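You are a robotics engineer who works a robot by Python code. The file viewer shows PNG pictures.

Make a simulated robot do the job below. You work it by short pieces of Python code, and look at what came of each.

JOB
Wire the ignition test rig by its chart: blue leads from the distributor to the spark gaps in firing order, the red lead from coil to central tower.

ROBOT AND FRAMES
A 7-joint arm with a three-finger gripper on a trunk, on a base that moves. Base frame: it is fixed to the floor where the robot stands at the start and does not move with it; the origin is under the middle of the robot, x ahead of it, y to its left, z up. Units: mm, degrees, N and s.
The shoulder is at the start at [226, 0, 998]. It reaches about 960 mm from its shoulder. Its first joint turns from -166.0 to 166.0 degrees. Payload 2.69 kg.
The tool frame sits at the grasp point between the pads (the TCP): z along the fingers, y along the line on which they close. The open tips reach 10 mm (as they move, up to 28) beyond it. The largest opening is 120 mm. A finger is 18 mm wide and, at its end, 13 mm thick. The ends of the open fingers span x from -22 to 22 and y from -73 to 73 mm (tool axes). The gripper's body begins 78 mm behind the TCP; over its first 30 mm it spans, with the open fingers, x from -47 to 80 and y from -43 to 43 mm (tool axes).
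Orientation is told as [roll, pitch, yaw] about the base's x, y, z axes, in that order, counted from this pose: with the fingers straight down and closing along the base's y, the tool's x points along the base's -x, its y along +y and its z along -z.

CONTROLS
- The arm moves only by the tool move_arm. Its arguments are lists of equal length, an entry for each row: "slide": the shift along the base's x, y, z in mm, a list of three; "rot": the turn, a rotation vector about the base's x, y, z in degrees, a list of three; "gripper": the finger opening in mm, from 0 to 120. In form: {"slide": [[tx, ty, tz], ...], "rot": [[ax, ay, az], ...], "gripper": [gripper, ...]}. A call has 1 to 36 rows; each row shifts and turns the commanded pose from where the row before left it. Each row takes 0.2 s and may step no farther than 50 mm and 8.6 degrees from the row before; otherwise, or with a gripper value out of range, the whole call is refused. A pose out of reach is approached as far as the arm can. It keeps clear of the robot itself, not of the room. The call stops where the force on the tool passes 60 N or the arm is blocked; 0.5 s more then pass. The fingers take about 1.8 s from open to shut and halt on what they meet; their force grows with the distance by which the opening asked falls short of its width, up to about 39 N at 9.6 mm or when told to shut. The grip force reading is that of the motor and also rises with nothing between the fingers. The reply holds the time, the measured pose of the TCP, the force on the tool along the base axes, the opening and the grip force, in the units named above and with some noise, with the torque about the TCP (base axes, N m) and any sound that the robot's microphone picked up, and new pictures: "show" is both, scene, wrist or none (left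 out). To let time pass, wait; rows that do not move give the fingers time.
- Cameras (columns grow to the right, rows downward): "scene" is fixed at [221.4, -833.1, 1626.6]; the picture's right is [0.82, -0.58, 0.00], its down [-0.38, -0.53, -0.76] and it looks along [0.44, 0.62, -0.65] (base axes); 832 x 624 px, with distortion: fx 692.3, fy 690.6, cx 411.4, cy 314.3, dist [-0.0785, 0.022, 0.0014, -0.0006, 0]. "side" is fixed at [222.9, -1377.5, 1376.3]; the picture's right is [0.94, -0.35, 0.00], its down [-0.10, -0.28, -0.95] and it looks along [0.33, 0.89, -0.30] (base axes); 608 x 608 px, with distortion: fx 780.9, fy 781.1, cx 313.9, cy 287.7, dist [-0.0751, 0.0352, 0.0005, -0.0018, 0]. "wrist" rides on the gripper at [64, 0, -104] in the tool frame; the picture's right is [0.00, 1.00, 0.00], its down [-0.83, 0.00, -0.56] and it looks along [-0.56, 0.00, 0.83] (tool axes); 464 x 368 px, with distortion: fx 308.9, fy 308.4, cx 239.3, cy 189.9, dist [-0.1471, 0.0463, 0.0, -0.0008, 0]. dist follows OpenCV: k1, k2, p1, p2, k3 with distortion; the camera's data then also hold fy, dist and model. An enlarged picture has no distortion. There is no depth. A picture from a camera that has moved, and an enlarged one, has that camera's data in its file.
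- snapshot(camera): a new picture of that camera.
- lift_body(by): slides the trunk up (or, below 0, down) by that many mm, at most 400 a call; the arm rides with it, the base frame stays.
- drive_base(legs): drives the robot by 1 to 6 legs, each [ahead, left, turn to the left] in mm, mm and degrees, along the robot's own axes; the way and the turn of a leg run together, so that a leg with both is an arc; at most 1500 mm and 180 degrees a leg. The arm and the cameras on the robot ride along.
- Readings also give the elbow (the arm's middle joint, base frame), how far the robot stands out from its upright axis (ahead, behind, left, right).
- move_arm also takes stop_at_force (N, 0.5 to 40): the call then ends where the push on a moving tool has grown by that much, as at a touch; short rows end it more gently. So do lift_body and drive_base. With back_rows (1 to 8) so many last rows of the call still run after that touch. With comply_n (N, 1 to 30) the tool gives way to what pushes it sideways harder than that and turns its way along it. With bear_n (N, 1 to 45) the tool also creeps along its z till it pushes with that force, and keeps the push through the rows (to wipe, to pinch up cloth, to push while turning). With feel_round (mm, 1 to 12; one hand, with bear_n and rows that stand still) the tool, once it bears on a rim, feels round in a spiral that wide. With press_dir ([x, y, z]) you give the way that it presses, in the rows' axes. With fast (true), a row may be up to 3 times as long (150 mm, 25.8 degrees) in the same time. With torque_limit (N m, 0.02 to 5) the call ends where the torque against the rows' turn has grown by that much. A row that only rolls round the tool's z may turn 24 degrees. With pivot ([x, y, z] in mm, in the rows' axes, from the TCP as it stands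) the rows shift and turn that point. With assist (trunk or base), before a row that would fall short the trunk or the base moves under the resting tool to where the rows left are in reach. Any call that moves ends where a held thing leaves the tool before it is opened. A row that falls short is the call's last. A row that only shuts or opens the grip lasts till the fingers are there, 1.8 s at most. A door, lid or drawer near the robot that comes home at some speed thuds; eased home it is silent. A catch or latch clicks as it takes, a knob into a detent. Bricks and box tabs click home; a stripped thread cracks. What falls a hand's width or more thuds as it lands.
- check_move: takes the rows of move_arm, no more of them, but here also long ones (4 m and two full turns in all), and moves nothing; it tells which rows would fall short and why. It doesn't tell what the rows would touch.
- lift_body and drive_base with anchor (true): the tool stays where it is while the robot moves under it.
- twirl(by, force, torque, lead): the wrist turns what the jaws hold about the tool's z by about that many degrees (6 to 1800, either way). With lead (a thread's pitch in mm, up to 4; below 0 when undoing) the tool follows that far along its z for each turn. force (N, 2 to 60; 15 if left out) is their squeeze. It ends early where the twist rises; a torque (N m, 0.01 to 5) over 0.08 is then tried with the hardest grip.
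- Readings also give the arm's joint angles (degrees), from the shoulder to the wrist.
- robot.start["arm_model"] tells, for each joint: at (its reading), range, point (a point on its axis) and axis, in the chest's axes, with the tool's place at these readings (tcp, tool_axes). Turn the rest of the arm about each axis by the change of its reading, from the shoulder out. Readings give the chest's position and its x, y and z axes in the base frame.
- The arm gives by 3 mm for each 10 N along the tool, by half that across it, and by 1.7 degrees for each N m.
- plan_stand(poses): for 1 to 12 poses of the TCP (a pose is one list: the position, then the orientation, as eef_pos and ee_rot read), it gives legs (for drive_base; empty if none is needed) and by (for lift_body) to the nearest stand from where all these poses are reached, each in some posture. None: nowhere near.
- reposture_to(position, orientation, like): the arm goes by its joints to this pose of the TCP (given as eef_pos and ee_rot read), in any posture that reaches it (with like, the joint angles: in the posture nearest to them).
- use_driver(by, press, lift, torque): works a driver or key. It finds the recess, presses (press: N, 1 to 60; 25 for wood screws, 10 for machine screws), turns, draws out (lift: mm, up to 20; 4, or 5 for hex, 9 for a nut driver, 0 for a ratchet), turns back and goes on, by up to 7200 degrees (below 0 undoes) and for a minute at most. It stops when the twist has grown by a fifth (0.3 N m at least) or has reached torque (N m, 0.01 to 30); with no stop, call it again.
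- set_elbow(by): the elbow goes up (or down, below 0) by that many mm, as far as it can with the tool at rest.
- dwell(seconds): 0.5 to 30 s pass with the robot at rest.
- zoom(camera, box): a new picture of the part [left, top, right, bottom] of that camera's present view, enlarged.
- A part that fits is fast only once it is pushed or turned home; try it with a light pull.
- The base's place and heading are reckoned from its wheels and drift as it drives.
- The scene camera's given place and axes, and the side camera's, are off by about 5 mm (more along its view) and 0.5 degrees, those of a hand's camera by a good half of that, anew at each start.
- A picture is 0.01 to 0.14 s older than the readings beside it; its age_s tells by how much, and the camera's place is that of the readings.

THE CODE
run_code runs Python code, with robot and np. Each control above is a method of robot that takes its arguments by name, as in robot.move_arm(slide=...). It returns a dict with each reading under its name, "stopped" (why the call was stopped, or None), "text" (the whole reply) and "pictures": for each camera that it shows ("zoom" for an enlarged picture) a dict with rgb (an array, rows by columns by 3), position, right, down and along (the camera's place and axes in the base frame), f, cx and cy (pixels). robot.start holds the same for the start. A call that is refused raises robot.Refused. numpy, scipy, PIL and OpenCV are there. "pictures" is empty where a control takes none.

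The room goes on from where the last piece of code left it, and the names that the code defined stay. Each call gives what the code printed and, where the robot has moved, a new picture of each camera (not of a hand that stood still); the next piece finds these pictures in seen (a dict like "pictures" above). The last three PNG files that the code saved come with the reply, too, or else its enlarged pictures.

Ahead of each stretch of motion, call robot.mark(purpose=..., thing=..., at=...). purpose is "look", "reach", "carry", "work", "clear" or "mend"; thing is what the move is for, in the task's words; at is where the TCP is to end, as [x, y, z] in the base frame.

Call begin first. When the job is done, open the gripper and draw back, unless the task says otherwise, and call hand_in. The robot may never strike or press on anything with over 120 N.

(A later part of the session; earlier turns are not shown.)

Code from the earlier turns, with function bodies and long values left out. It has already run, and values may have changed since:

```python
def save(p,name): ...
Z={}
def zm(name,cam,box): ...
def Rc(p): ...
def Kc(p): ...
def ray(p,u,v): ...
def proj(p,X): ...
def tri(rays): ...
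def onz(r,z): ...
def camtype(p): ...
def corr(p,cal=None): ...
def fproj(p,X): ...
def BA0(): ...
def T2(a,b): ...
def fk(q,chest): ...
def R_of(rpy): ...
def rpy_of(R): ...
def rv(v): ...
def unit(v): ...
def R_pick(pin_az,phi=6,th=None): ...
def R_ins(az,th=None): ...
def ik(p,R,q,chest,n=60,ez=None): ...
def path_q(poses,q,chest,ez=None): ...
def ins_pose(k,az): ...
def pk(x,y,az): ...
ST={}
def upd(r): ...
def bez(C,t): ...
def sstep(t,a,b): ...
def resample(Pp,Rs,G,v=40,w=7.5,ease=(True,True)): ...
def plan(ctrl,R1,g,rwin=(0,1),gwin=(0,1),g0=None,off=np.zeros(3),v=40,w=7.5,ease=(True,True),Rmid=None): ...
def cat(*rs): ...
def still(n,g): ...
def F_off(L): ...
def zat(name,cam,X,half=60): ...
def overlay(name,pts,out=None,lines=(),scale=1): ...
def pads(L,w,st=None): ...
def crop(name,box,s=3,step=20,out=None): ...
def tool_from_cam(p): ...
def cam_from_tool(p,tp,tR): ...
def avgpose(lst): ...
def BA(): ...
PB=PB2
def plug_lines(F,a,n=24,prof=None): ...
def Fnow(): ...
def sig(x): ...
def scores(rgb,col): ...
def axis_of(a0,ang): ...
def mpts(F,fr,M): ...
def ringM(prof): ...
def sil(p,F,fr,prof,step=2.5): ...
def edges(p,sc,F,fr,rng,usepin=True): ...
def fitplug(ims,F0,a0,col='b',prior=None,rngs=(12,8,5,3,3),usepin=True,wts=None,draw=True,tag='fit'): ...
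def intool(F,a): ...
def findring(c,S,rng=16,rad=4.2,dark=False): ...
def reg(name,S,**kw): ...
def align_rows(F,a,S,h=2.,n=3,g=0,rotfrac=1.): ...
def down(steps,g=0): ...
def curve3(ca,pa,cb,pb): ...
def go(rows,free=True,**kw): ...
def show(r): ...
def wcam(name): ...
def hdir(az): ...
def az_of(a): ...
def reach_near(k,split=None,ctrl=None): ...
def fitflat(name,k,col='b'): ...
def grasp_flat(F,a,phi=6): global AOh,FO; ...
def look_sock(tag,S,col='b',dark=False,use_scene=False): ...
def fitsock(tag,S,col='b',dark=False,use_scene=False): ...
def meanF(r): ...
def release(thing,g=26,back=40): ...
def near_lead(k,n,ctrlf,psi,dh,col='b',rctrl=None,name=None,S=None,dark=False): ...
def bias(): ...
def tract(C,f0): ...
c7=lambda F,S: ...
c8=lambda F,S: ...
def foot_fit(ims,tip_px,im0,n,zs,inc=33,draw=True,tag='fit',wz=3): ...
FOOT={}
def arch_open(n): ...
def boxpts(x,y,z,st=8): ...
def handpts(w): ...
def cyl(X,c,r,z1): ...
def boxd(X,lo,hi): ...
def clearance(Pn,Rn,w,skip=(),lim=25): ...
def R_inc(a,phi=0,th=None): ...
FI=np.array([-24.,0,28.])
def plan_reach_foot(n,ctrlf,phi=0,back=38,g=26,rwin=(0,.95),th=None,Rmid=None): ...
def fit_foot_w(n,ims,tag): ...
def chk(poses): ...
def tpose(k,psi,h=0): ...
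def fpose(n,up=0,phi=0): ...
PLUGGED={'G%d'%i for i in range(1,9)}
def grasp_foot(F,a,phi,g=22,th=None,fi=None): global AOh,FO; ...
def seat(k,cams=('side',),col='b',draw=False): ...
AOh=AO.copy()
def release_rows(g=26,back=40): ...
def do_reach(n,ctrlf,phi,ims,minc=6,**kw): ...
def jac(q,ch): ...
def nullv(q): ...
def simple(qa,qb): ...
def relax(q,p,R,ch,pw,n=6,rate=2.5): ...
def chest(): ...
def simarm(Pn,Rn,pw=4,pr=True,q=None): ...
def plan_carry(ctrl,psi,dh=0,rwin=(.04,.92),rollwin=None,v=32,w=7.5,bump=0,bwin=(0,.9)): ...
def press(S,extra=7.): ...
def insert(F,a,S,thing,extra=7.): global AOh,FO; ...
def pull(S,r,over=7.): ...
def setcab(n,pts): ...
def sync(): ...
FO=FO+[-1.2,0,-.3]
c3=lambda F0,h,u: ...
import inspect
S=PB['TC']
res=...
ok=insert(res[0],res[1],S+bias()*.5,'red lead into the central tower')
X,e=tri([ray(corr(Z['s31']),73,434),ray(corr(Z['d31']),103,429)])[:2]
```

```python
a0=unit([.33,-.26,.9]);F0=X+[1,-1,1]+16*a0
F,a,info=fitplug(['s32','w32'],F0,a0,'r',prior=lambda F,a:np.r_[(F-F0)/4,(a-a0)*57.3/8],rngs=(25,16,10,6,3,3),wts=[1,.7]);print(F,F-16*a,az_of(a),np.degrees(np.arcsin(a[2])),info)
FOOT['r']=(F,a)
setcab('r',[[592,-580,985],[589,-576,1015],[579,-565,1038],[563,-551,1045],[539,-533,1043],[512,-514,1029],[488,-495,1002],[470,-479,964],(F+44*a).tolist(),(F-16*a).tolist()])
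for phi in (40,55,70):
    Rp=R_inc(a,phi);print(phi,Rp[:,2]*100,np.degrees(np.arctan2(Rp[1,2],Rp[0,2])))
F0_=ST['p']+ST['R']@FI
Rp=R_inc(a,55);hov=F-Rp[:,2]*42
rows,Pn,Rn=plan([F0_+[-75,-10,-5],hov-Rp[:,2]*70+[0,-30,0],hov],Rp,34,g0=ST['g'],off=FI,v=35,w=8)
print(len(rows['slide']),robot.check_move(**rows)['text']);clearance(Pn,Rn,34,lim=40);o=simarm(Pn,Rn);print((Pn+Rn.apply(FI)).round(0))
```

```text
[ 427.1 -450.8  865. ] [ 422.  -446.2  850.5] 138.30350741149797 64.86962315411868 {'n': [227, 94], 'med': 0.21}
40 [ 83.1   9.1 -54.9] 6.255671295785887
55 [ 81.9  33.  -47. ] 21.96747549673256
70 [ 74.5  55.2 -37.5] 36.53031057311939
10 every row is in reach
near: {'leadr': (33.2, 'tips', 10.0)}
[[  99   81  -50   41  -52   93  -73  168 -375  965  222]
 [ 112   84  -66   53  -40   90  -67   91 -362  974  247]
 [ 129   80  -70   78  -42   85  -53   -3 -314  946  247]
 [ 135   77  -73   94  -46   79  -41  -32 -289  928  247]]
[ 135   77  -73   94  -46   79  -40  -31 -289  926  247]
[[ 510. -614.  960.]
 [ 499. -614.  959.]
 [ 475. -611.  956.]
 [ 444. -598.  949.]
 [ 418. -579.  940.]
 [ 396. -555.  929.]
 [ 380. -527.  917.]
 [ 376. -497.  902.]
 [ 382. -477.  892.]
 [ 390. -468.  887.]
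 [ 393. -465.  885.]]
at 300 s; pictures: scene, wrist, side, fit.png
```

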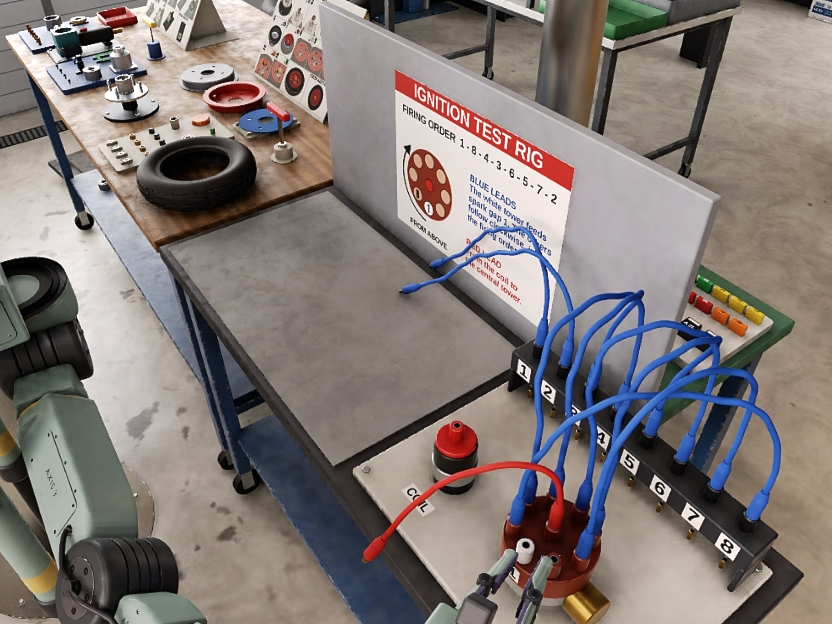

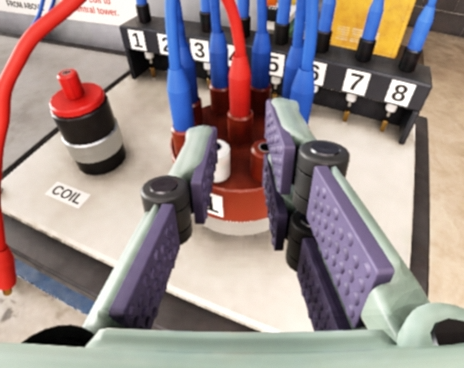

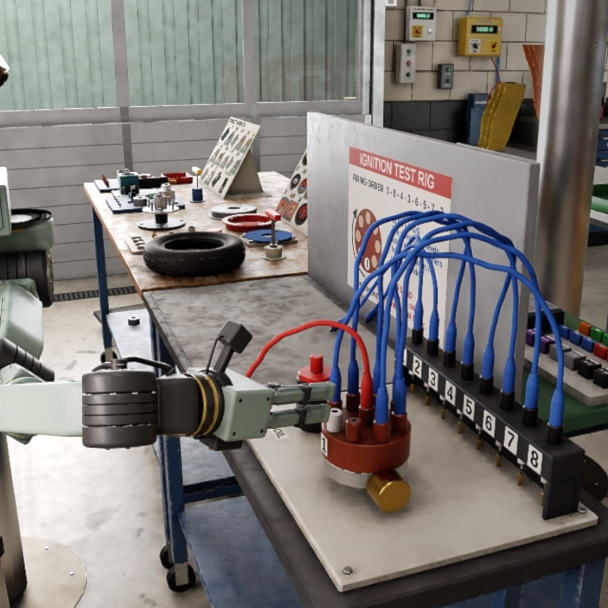

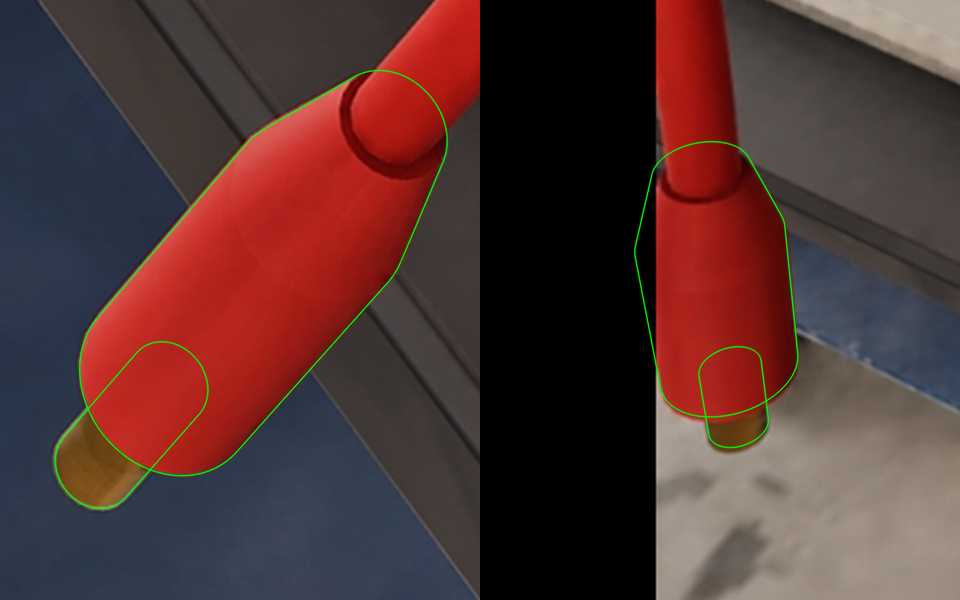

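```python
Rp=R_inc(a,52);hov=F-Rp[:,2]*40
rows,Pn,Rn=plan([F0_+[-70,-5,-5],hov-Rp[:,2]*50+[0,-30,0],hov],Rp,30,g0=ST['g'],off=FI,v=35,w=8)
t_=robot.check_move(**rows)['text'];print(len(rows['slide']),t_);b=clearance(Pn,Rn,30,lim=20)
if not b and 'every row' in t_:
    robot.mark(purpose='reach',thing='free plug of the red lead',at=(F-Rp@FI).tolist());r=go(rows)
    zm('wfr','wrist',[160,50,320,210]);wcam('wfr');zat('s33','scene',F+10*a,half=40)
    F0,a0=FOOT['r']
    F,a,info=fitplug(['wfr','s33'],F0,a0,'r',prior=lambda F,a:np.r_[(F-F0)/4,(a-a0)*57.3/4],rngs=(20,14,8,5,3,3),wts=[.7,1]);print(F,F-F0,az_of(a),np.degrees(np.arcsin(a[2])),info,intool(F,a))
```

```text
10 every row is in reach
near: {}
t 303.7 p [382.3, -474.3, 916.6] rpy [-34.8, 54.1, 158.3] F [0.4, -0.1, -0.7] open 29.1 0.1 q [118, 52, -38, 98, -76, 103, -23] elb [69, -290, 794] 
wfr (374, 464, 3) 694.1 230.0 328.0
[ 428.1 -448.8  862. ] [ 1.  2. -3.] 137.77503057797833 64.80402045228878 {'n': [170, 218], 'med': 0.39} (array([-25.9,  -0.5,  71.1]), 'tilt 15.0 side 0.3')
at 304 s; pictures: scene, wrist, side, wfr.png, s33.png, fit.png
```

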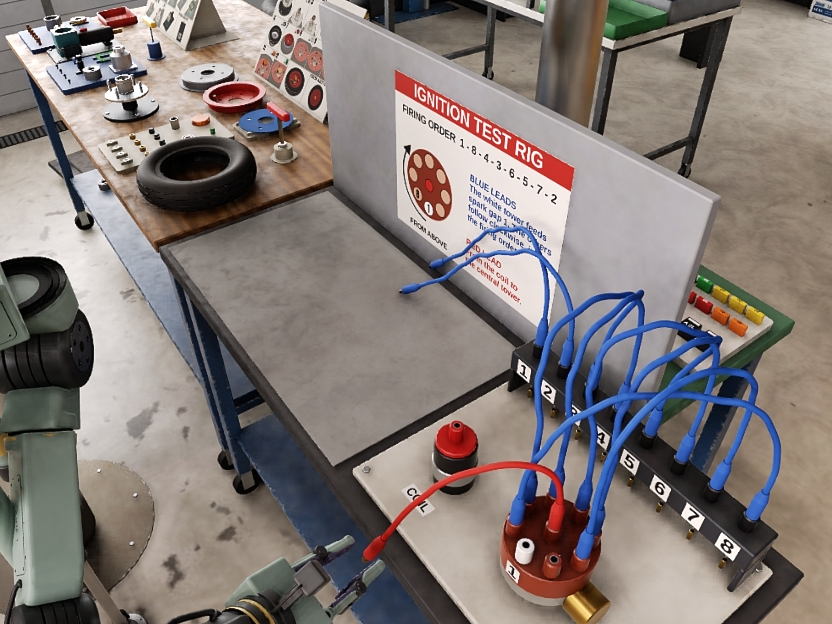

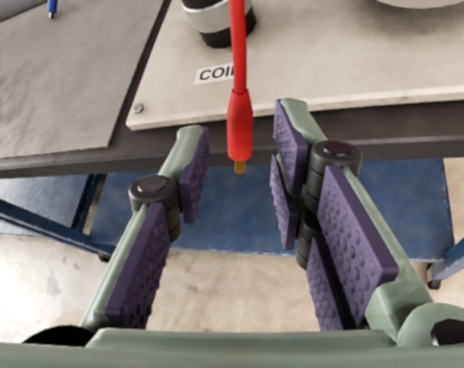

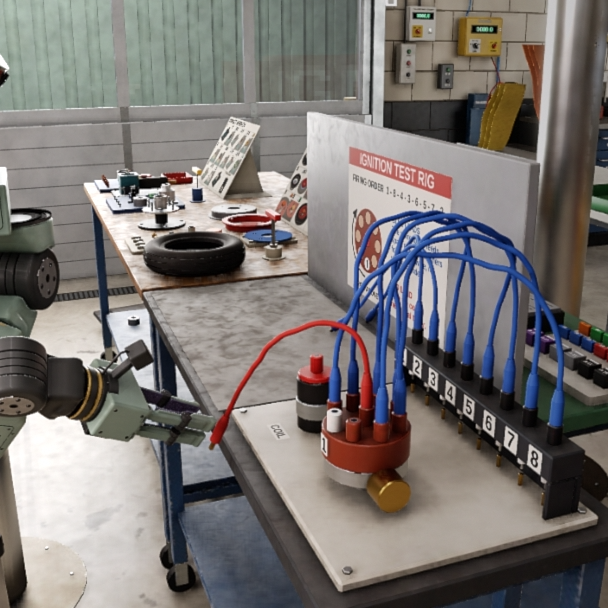

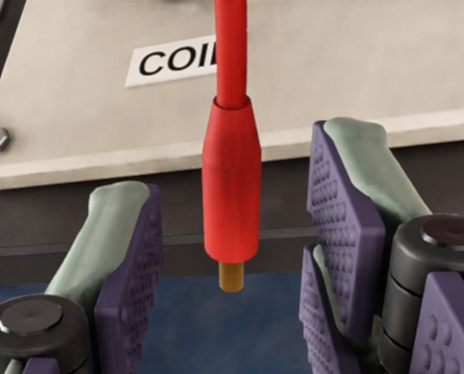

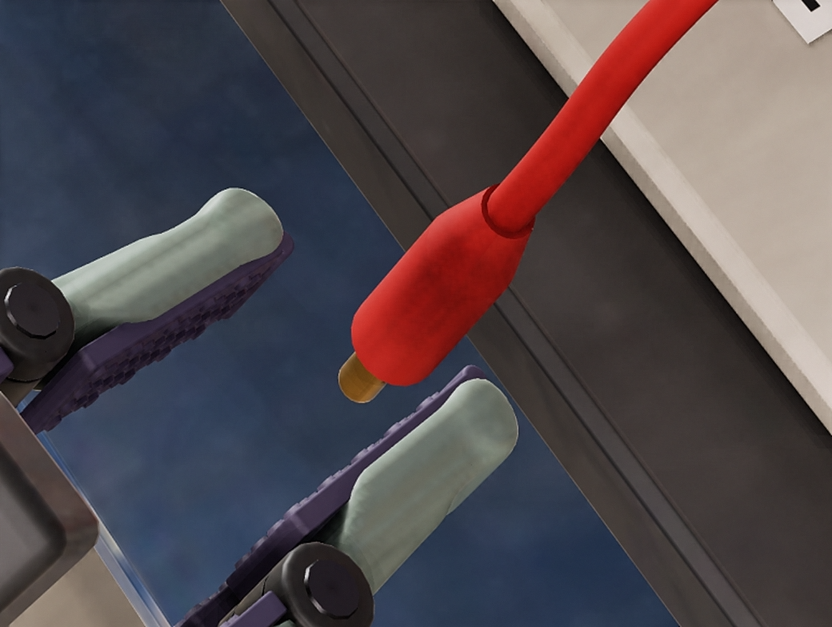

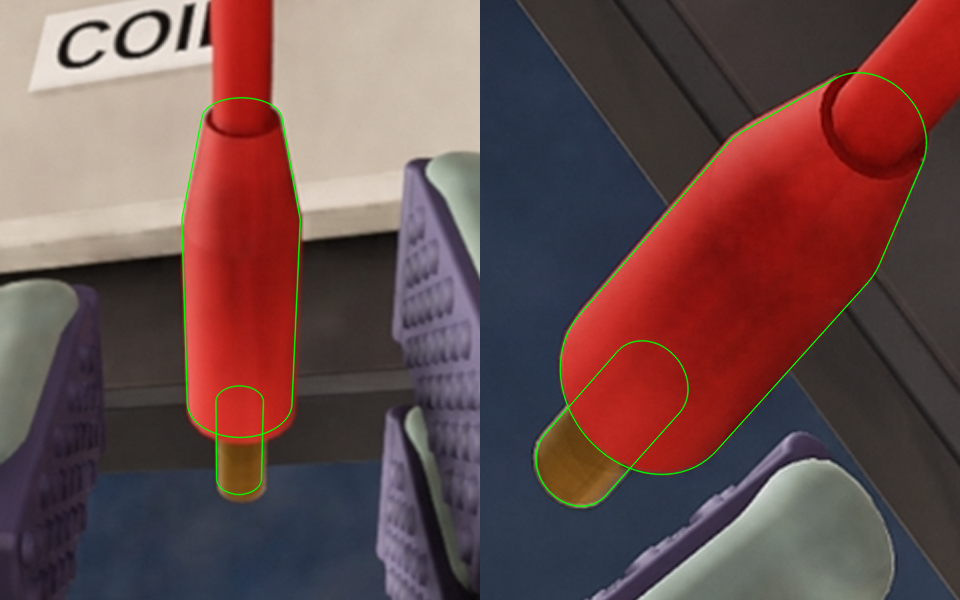

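```python
zat('d33','side',F+10*a,half=30)
F0,a0=F,a
F2,a2,info=fitplug(['s33','d33'],F0,a0,'r',prior=lambda F,a:np.r_[(F-F0)/4,(a-a0)*57.3/4],rngs=(14,8,5,3,3),draw=False);print(F2,info,intool(F2,a2))
F,a,info=fitplug(['wfr','s33','d33'],F0,a0,'r',prior=lambda F,a:np.r_[(F-F0)/4,(a-a0)*57.3/4],rngs=(14,8,5,3,3),wts=[1,.6,.6]);print(F,info,intool(F,a))
F3,a3,info=fitplug(['wfr'],F,a,'r',prior=lambda F_,a_:np.r_[(F_-F)/1.,(a_-a)*57.3/1],rngs=(8,5,3,3),draw=False);print(F3,info,intool(F3,a3))
```

```text
[ 428.6 -448.4  861.5] {'n': [220, 372], 'med': 0.48} (array([-26.1,  -0.6,  71.8]), 'tilt 14.4 side 0.2')
[ 428.5 -448.4  861.5] {'n': [166, 221, 375], 'med': 0.43} (array([-26.1,  -0.6,  71.7]), 'tilt 14.2 side 0.2')
[ 426.8 -449.2  861.7] {'n': [167], 'med': 0.41} (array([-26.7,  -0.2,  70. ]), 'tilt 16.8 side 0.1')
at 304 s; pictures: d33.png, fit.png
```

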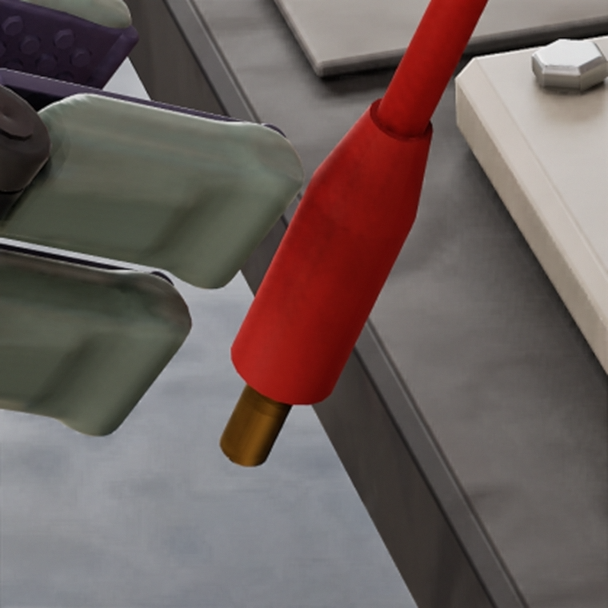

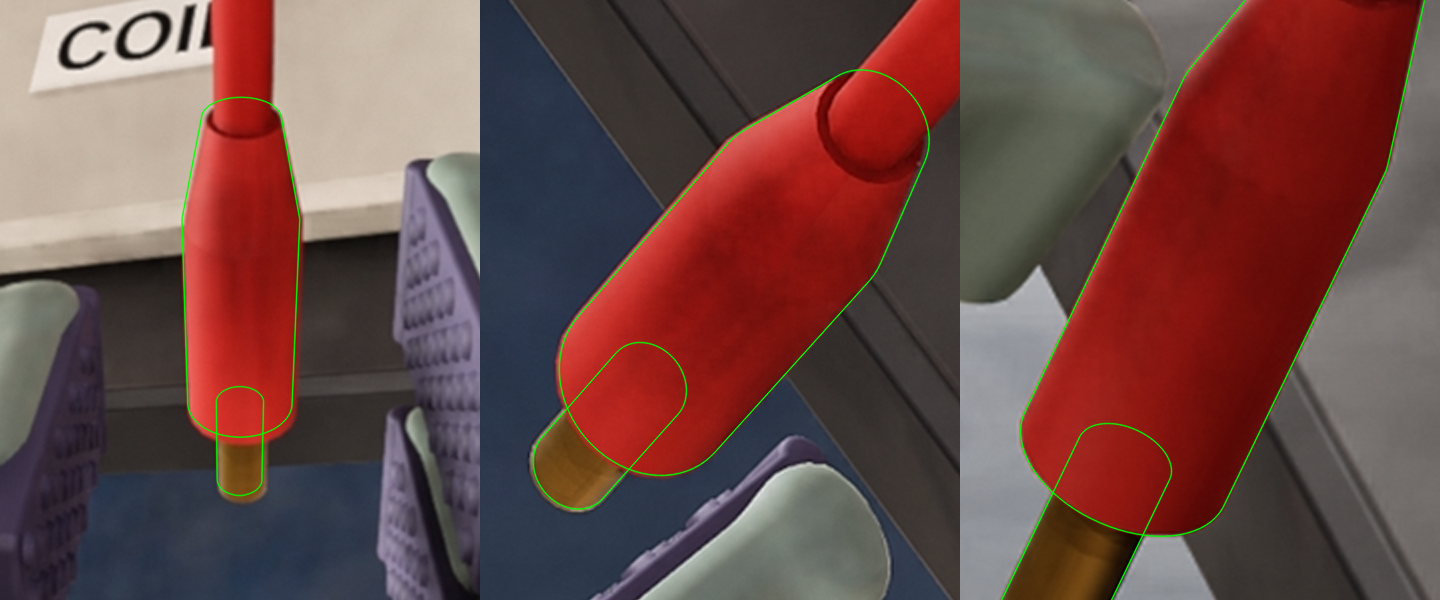

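```python
F=(F+F3)/2+[0,0,-.3]
r=grasp_foot(F,a,52,g=22,fi=FI)
S=PB['CO']
rows,Pn,Rn=plan_carry([Fnow()+[10,15,80],[490,-395,1000],S+[-30,5,45],S+[0,0,27]],-8,0,rwin=(.05,.85),v=26)
clearance(Pn,Rn,15,skip=('r','CO'));o=simarm(Pn,Rn)
print(np.c_[Pn+Rn.apply(FO),Rn.apply(AOh)*100,Rn.as_matrix()[:,:,2]*100][::2].round(0))
```

```text
t 306.7 p [418.9, -460.6, 895.3] rpy [-35.3, 53.4, 158.6] F [1.0, 0.1, -0.7] open 15.5 38.3 q [116, 49, -40, 100, -79, 100, -23] elb [85, -286, 783] ['mean force: [-0.24, 0.27, -0.13]']
in hand (array([-25.6,  -0.1,  27.1]), 'tilt 14.8 side -0.2')
12 roll -19 every row is in reach
near: {}
[[ 119   52  -45  100  -76   97  -24   71 -289  793  229]
 [ 126   63  -55  104  -67   84  -21   22 -299  851  248]
 [ 129   69  -58  117  -71   66  -13    0 -299  884  248]
 [ 121   61  -57  127 -100   58    2   53 -309  837  213]
 [ 117   60  -59  125 -105   56    3   75 -315  831  186]]
[ 117   60  -59  125 -105   56    3   75 -315  831  186]
[[ 428. -449.  862.   33.  -28.   90.   82.   30.  -49.]
 [ 433. -443.  887.   32.  -28.   91.   83.   29.  -49.]
 [ 453. -428.  931.   26.  -23.   94.   86.   21.  -46.]
 [ 487. -413.  966.   17.  -15.   97.   91.    8.  -41.]
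 [ 536. -403.  983.    6.   -5.  100.   95.   -7.  -31.]
 [ 580. -403.  978.   -0.    0.  100.   96.  -13.  -26.]
 [ 592. -405.  972.   -0.    0.  100.   96.  -13.  -26.]]
at 307 s; pictures: scene, wrist, side
```

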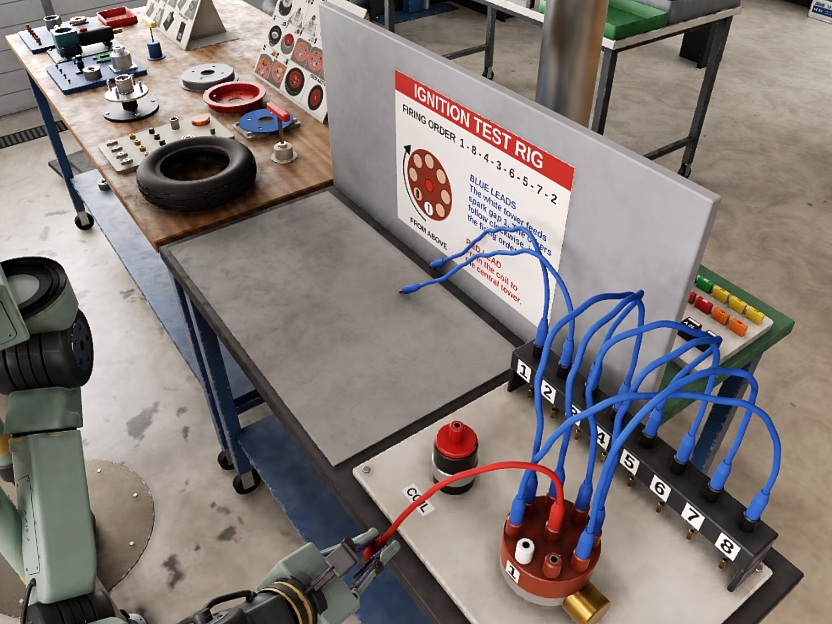

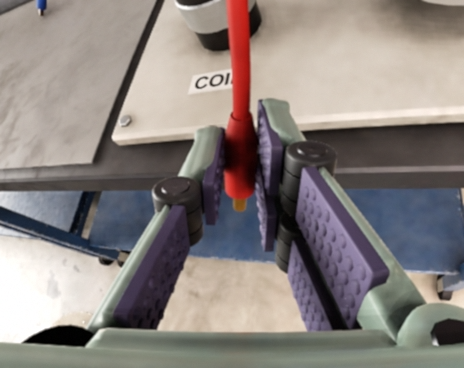

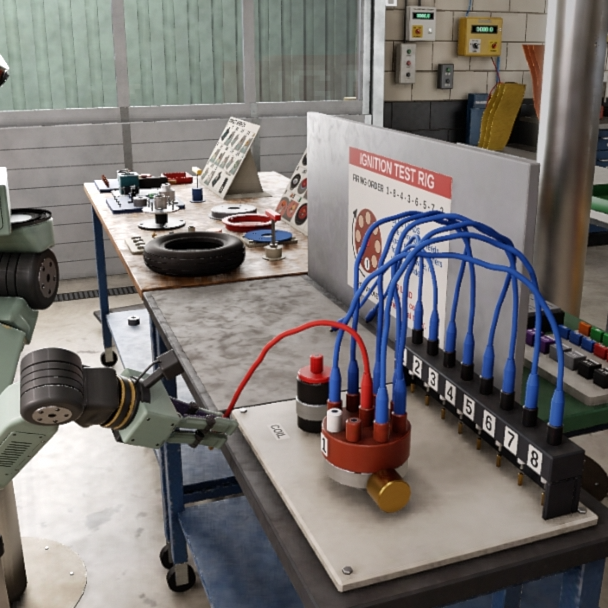

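```python
robot.mark(purpose='carry',thing='red lead to the coil',at=(Pn[-1]-[0,0,27]).tolist());r=go(rows)
if not r['stopped']: res=look_sock('co',S,col='r',use_scene=True)
```

```text
t 309.4 p [571.7, -401.3, 1003.2] rpy [-0.9, 75.2, 171.4] F [0.3, 0.6, -0.7] open 15.5 38.2 q [106, 48, -44, 126, -110, 70, -2] elb [143, -298, 773] 
wco (374, 464, 3) 706.9 230.1 222.4
wrist ring [231.9 290.9] shift [0.5 0.7 0.3] 89
wrist+grasp (array([-24.8,  -1. ,  27.9]), 'tilt 13.9 side 0.7') [ 0.2  0.5 10.9] [ 0.8 -1.  57.3] {'n': [194], 'med': 0.42}
both (array([-24.1,  -0.9,  26.4]), 'tilt 15.5 side 0.7') tip-socket [-0.6  0.5 12. ] lean [-0.8 -0.7 57.3] {'n': [192, 108, 22], 'med': 0.38}
at 309 s; pictures: scene, wrist, side, dco.png, sco.png, fit.png
```

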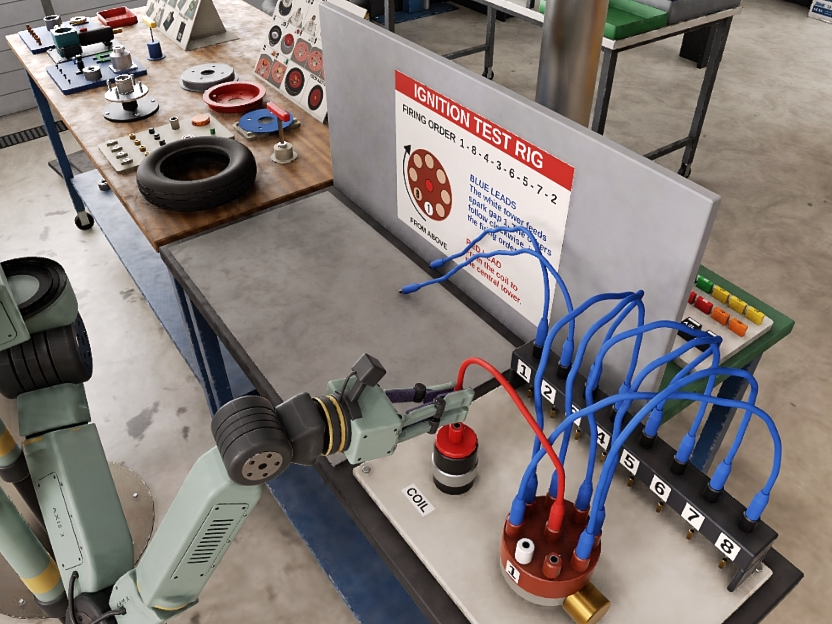

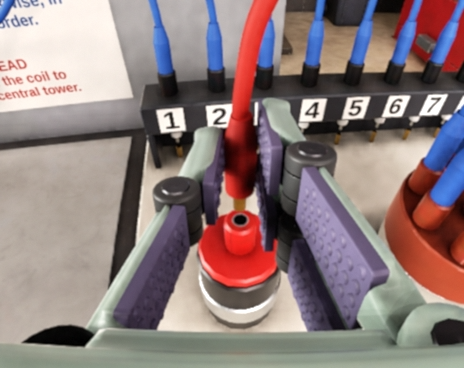

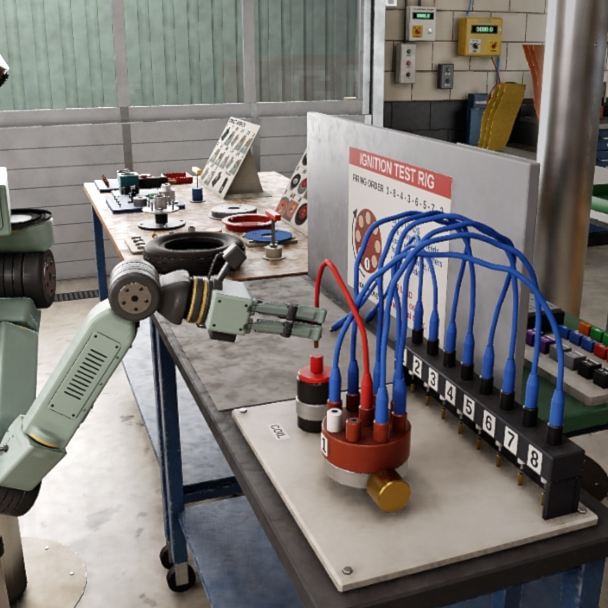

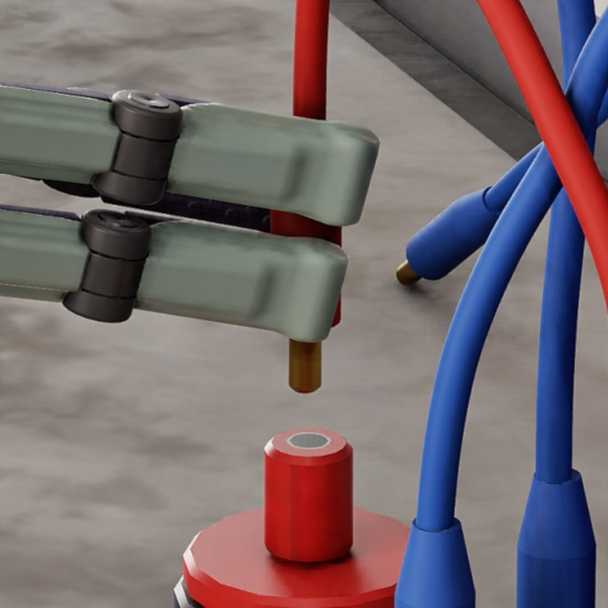

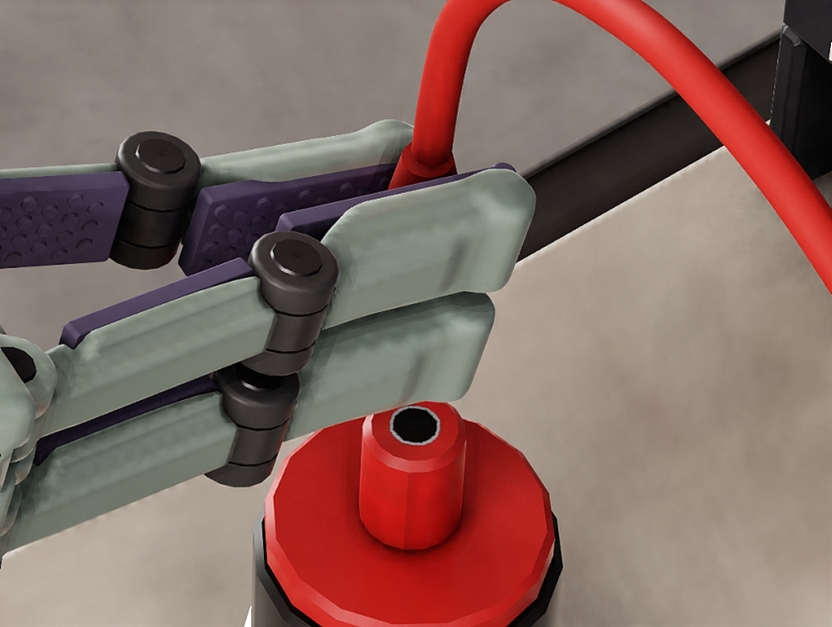

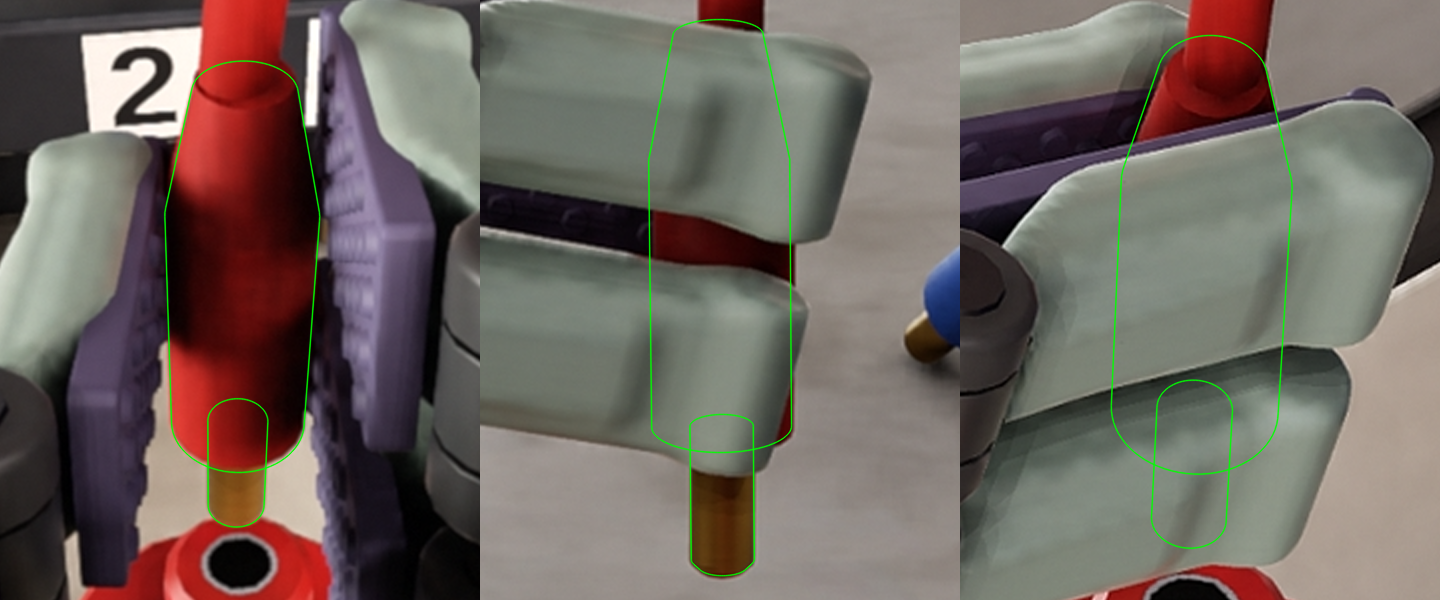

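```python
ok=insert(res[0],res[1],S+bias()*.5,'red lead into the coil');print(ok)
zat('dcob','side',S+[0,0,20],half=45)
```

```text
t 310.8 p [571.6, -401.2, 989.4] rpy [3.2, 74.5, 175.2] F [1.3, 0.9, 7.2] open 15.5 39.3 q [106, 46, -45, 126, -112, 70, -4] elb [140, -291, 766] 
 depth [-1.5 -0.1 13.7]
t 312.6 p [571.6, -400.6, 974.3] rpy [3.8, 75.5, 175.8] F [2.5, -1.6, 16.5] open 15.5 39.1 q [107, 43, -46, 127, -113, 70, -6] elb [138, -277, 751] ['heard: snap']
 depth [-1.5 -0.  -0.5]
t 313.7 p [572.1, -400.9, 974.6] rpy [2.8, 74.7, 174.9] F [1.7, -0.1, 2.0] open 15.5 38.8 q [107, 44, -46, 127, -112, 70, -6] elb [142, -277, 755] ['mean force: [1.41, -0.73, 2.88]']
t 314.8 p [572.4, -401.4, 975.5] rpy [2.7, 74.0, 174.6] F [0.3, -2.0, -7.7] open 15.5 39.1 q [107, 45, -46, 126, -112, 71, -5] elb [140, -282, 756] ['mean force: [0.38, -0.51, -6.35]']
 pull -6.35 rose 0.5
True
at 315 s; pictures: scene, wrist, side, dcob.png
```

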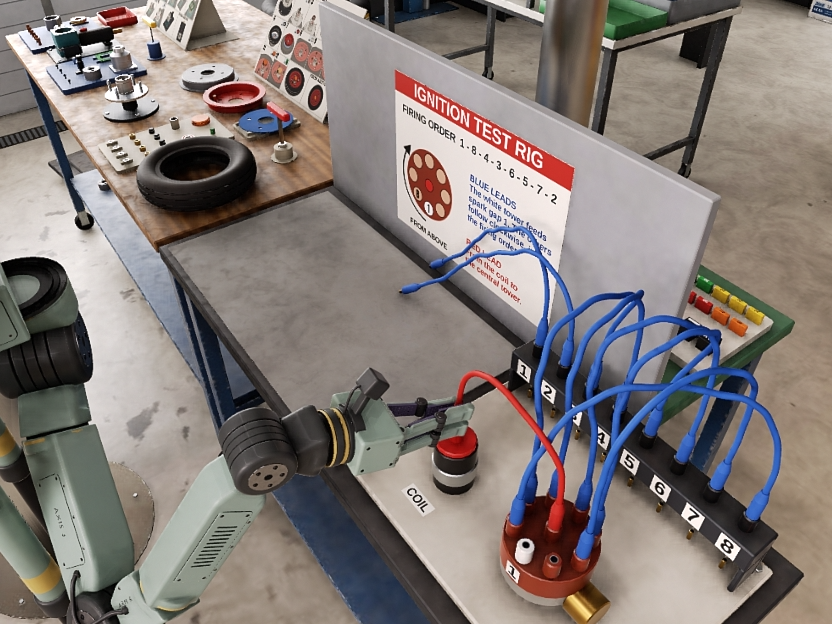

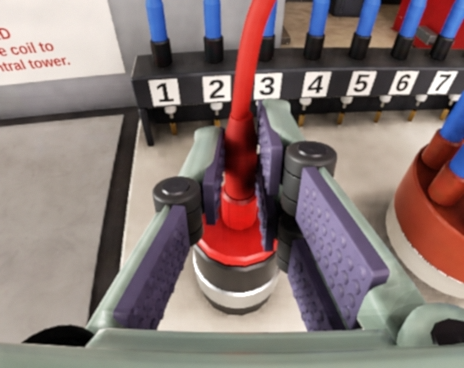

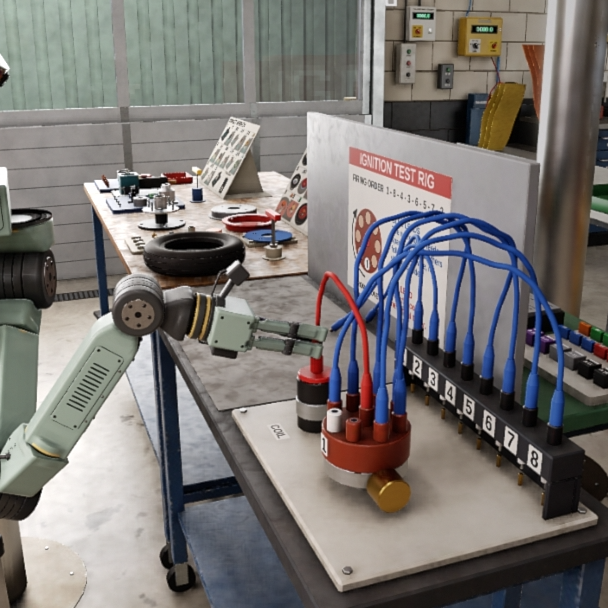

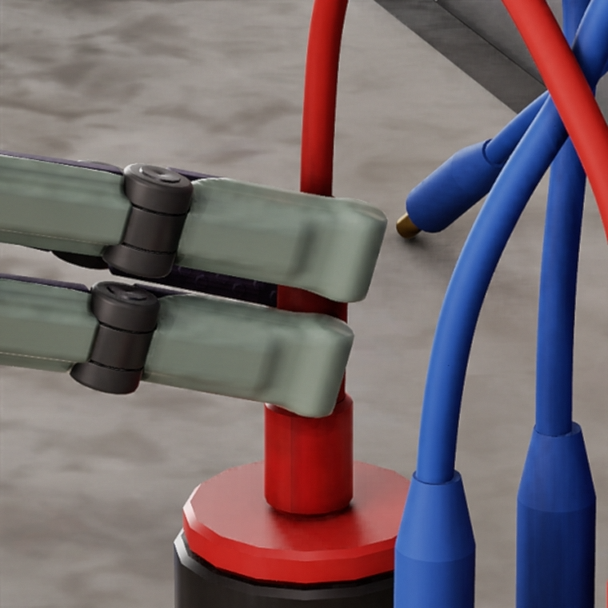

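```python
r=release('red lead',g=26,back=45);PLUGGED.add('CO')
seat('CO',col='r');seat('TC',col='r')
zm('s34','scene',[380,200,800,560]);zm('d34','side',[290,180,580,470])
```

```text
t 316.7 p [528.1, -395.2, 982.7] rpy [2.6, 74.6, 174.5] F [0.2, -0.4, -0.8] open 26.1 0.2 q [112, 43, -44, 130, -108, 74, -6] elb [117, -271, 747] 
CO boot above socket -1.2 lean [ 0.3 -0.5] {'n': [231], 'med': 0.33}
TC boot above socket -0.9 lean [-1.6 -1.2] {'n': [243], 'med': 0.24}
s34 (627, 832, 3) 1167.4 104.1 198.9
d34 (608, 608, 3) 1616.2 49.4 225.5
at 317 s; pictures: scene, wrist, side, seatside.png, s34.png, d34.png
```

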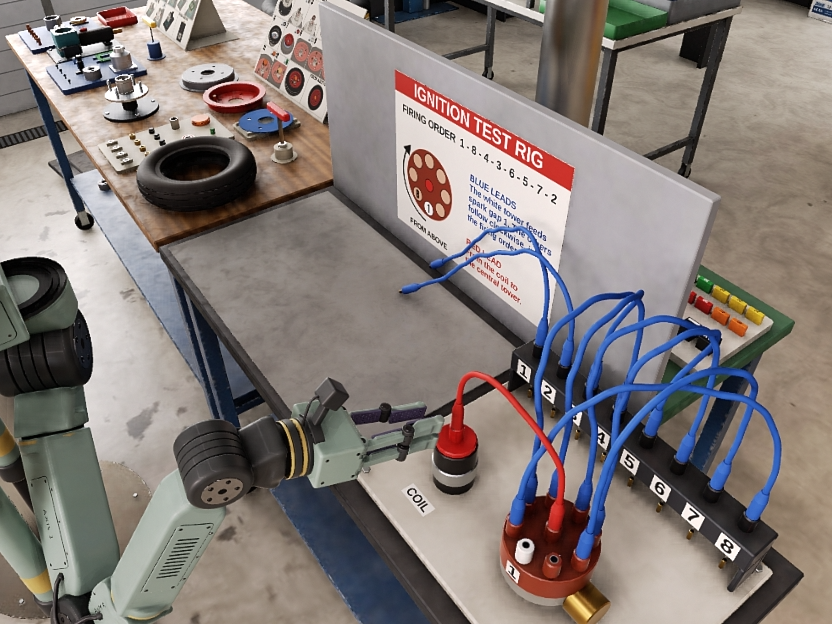

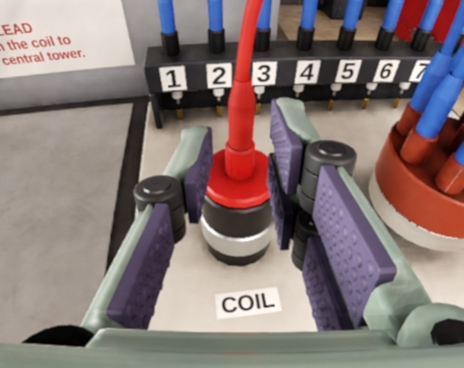

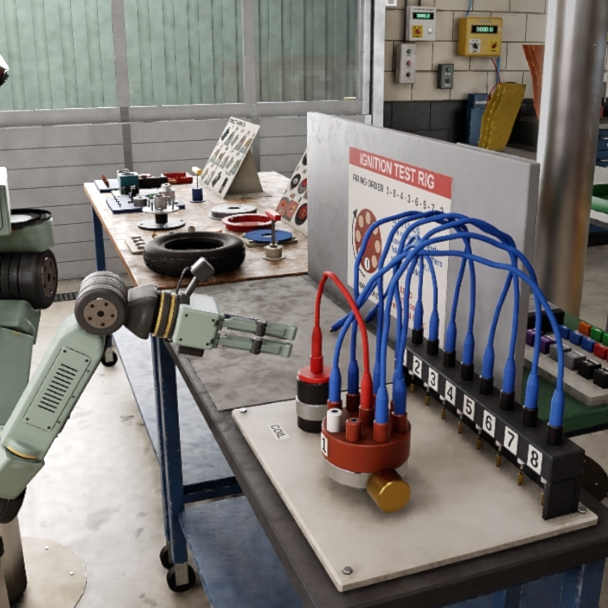

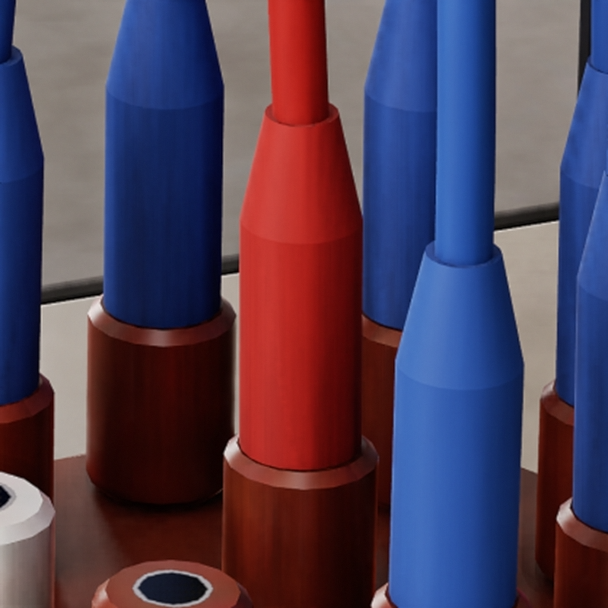

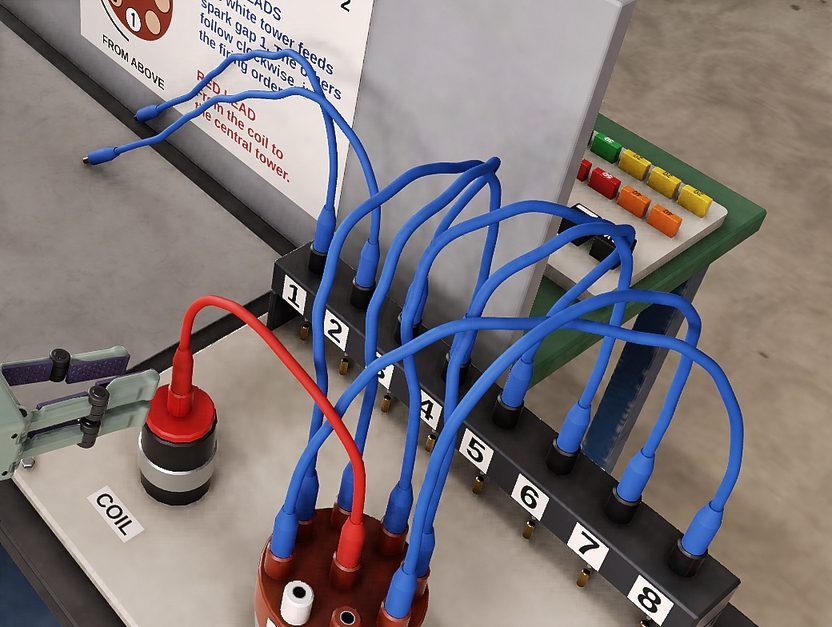

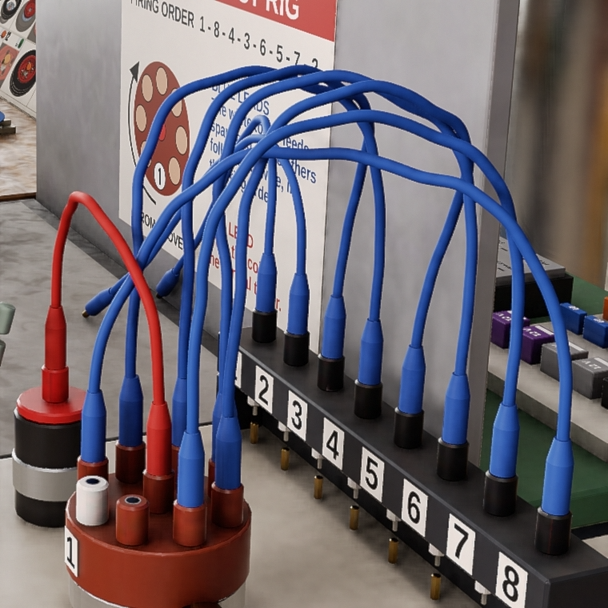

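```python
curve3('s34',[(183,348),(190,315),(207,300),(235,310),(275,345),(315,395),(345,440),(360,480),(356,520)],'d34',[(55,305),(58,250),(68,212),(80,197),(100,215),(125,255),(148,305),(157,360),(159,402)])
print()
curve3('s34',[(288,510),(300,465),(330,425),(365,380),(410,345),(470,325),(540,323),(610,330),(680,347),(725,390),(735,450),(716,505)],'d34',[(94,390),(103,335),(128,285),(165,225),(210,175),(270,153),(340,156),(410,172),(470,190),(520,240),(552,310),(560,380),(558,438)])
zat('s35','scene',FOOT[2][0],half=40);zat('d35','side',FOOT[2][0],half=30)
F0,a0=FOOT[2]
F,a,info=fitplug(['s35','d35'],F0,a0,prior=lambda F,a:np.r_[(F-F0)/4,(a-a0)*57.3/5],rngs=(20,14,8,5,3,3));print(F,F-F0,az_of(a),np.degrees(np.arcsin(a[2])),info)
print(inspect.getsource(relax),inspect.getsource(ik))
```

```text
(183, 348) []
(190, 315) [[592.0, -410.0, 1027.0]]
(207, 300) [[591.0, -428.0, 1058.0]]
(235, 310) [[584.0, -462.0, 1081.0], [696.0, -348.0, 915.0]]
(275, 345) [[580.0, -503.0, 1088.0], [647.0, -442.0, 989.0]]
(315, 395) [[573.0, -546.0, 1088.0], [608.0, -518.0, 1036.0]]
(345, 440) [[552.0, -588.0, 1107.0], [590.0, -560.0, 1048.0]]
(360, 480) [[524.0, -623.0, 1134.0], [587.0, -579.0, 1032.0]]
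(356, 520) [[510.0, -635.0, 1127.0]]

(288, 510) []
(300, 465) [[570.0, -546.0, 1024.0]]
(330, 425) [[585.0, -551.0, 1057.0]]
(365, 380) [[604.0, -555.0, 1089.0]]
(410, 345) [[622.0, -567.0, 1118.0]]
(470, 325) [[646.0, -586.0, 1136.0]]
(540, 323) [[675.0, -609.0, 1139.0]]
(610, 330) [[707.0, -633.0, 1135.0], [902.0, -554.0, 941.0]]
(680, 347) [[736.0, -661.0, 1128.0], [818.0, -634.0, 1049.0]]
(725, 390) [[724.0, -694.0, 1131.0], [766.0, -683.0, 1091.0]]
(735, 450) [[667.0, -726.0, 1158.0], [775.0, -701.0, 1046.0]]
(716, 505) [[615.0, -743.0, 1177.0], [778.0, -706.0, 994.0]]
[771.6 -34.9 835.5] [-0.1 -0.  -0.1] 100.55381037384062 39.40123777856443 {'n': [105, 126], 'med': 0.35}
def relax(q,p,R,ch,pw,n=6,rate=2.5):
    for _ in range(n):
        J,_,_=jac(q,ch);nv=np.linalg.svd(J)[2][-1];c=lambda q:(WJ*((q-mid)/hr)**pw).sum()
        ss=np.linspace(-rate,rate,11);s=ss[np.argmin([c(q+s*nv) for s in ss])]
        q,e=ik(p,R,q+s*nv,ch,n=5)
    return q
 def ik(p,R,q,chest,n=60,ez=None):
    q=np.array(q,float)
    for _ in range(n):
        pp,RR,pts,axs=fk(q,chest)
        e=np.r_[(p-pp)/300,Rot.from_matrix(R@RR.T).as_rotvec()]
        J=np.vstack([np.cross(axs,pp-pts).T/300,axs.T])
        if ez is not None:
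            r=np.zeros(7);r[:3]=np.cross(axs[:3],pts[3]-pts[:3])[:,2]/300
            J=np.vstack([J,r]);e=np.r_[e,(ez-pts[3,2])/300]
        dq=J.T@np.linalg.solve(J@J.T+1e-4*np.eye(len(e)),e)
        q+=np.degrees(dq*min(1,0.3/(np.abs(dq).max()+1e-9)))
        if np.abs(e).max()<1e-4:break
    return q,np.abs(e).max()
at 317 s; pictures: s35.png, d35.png, fit.png
```

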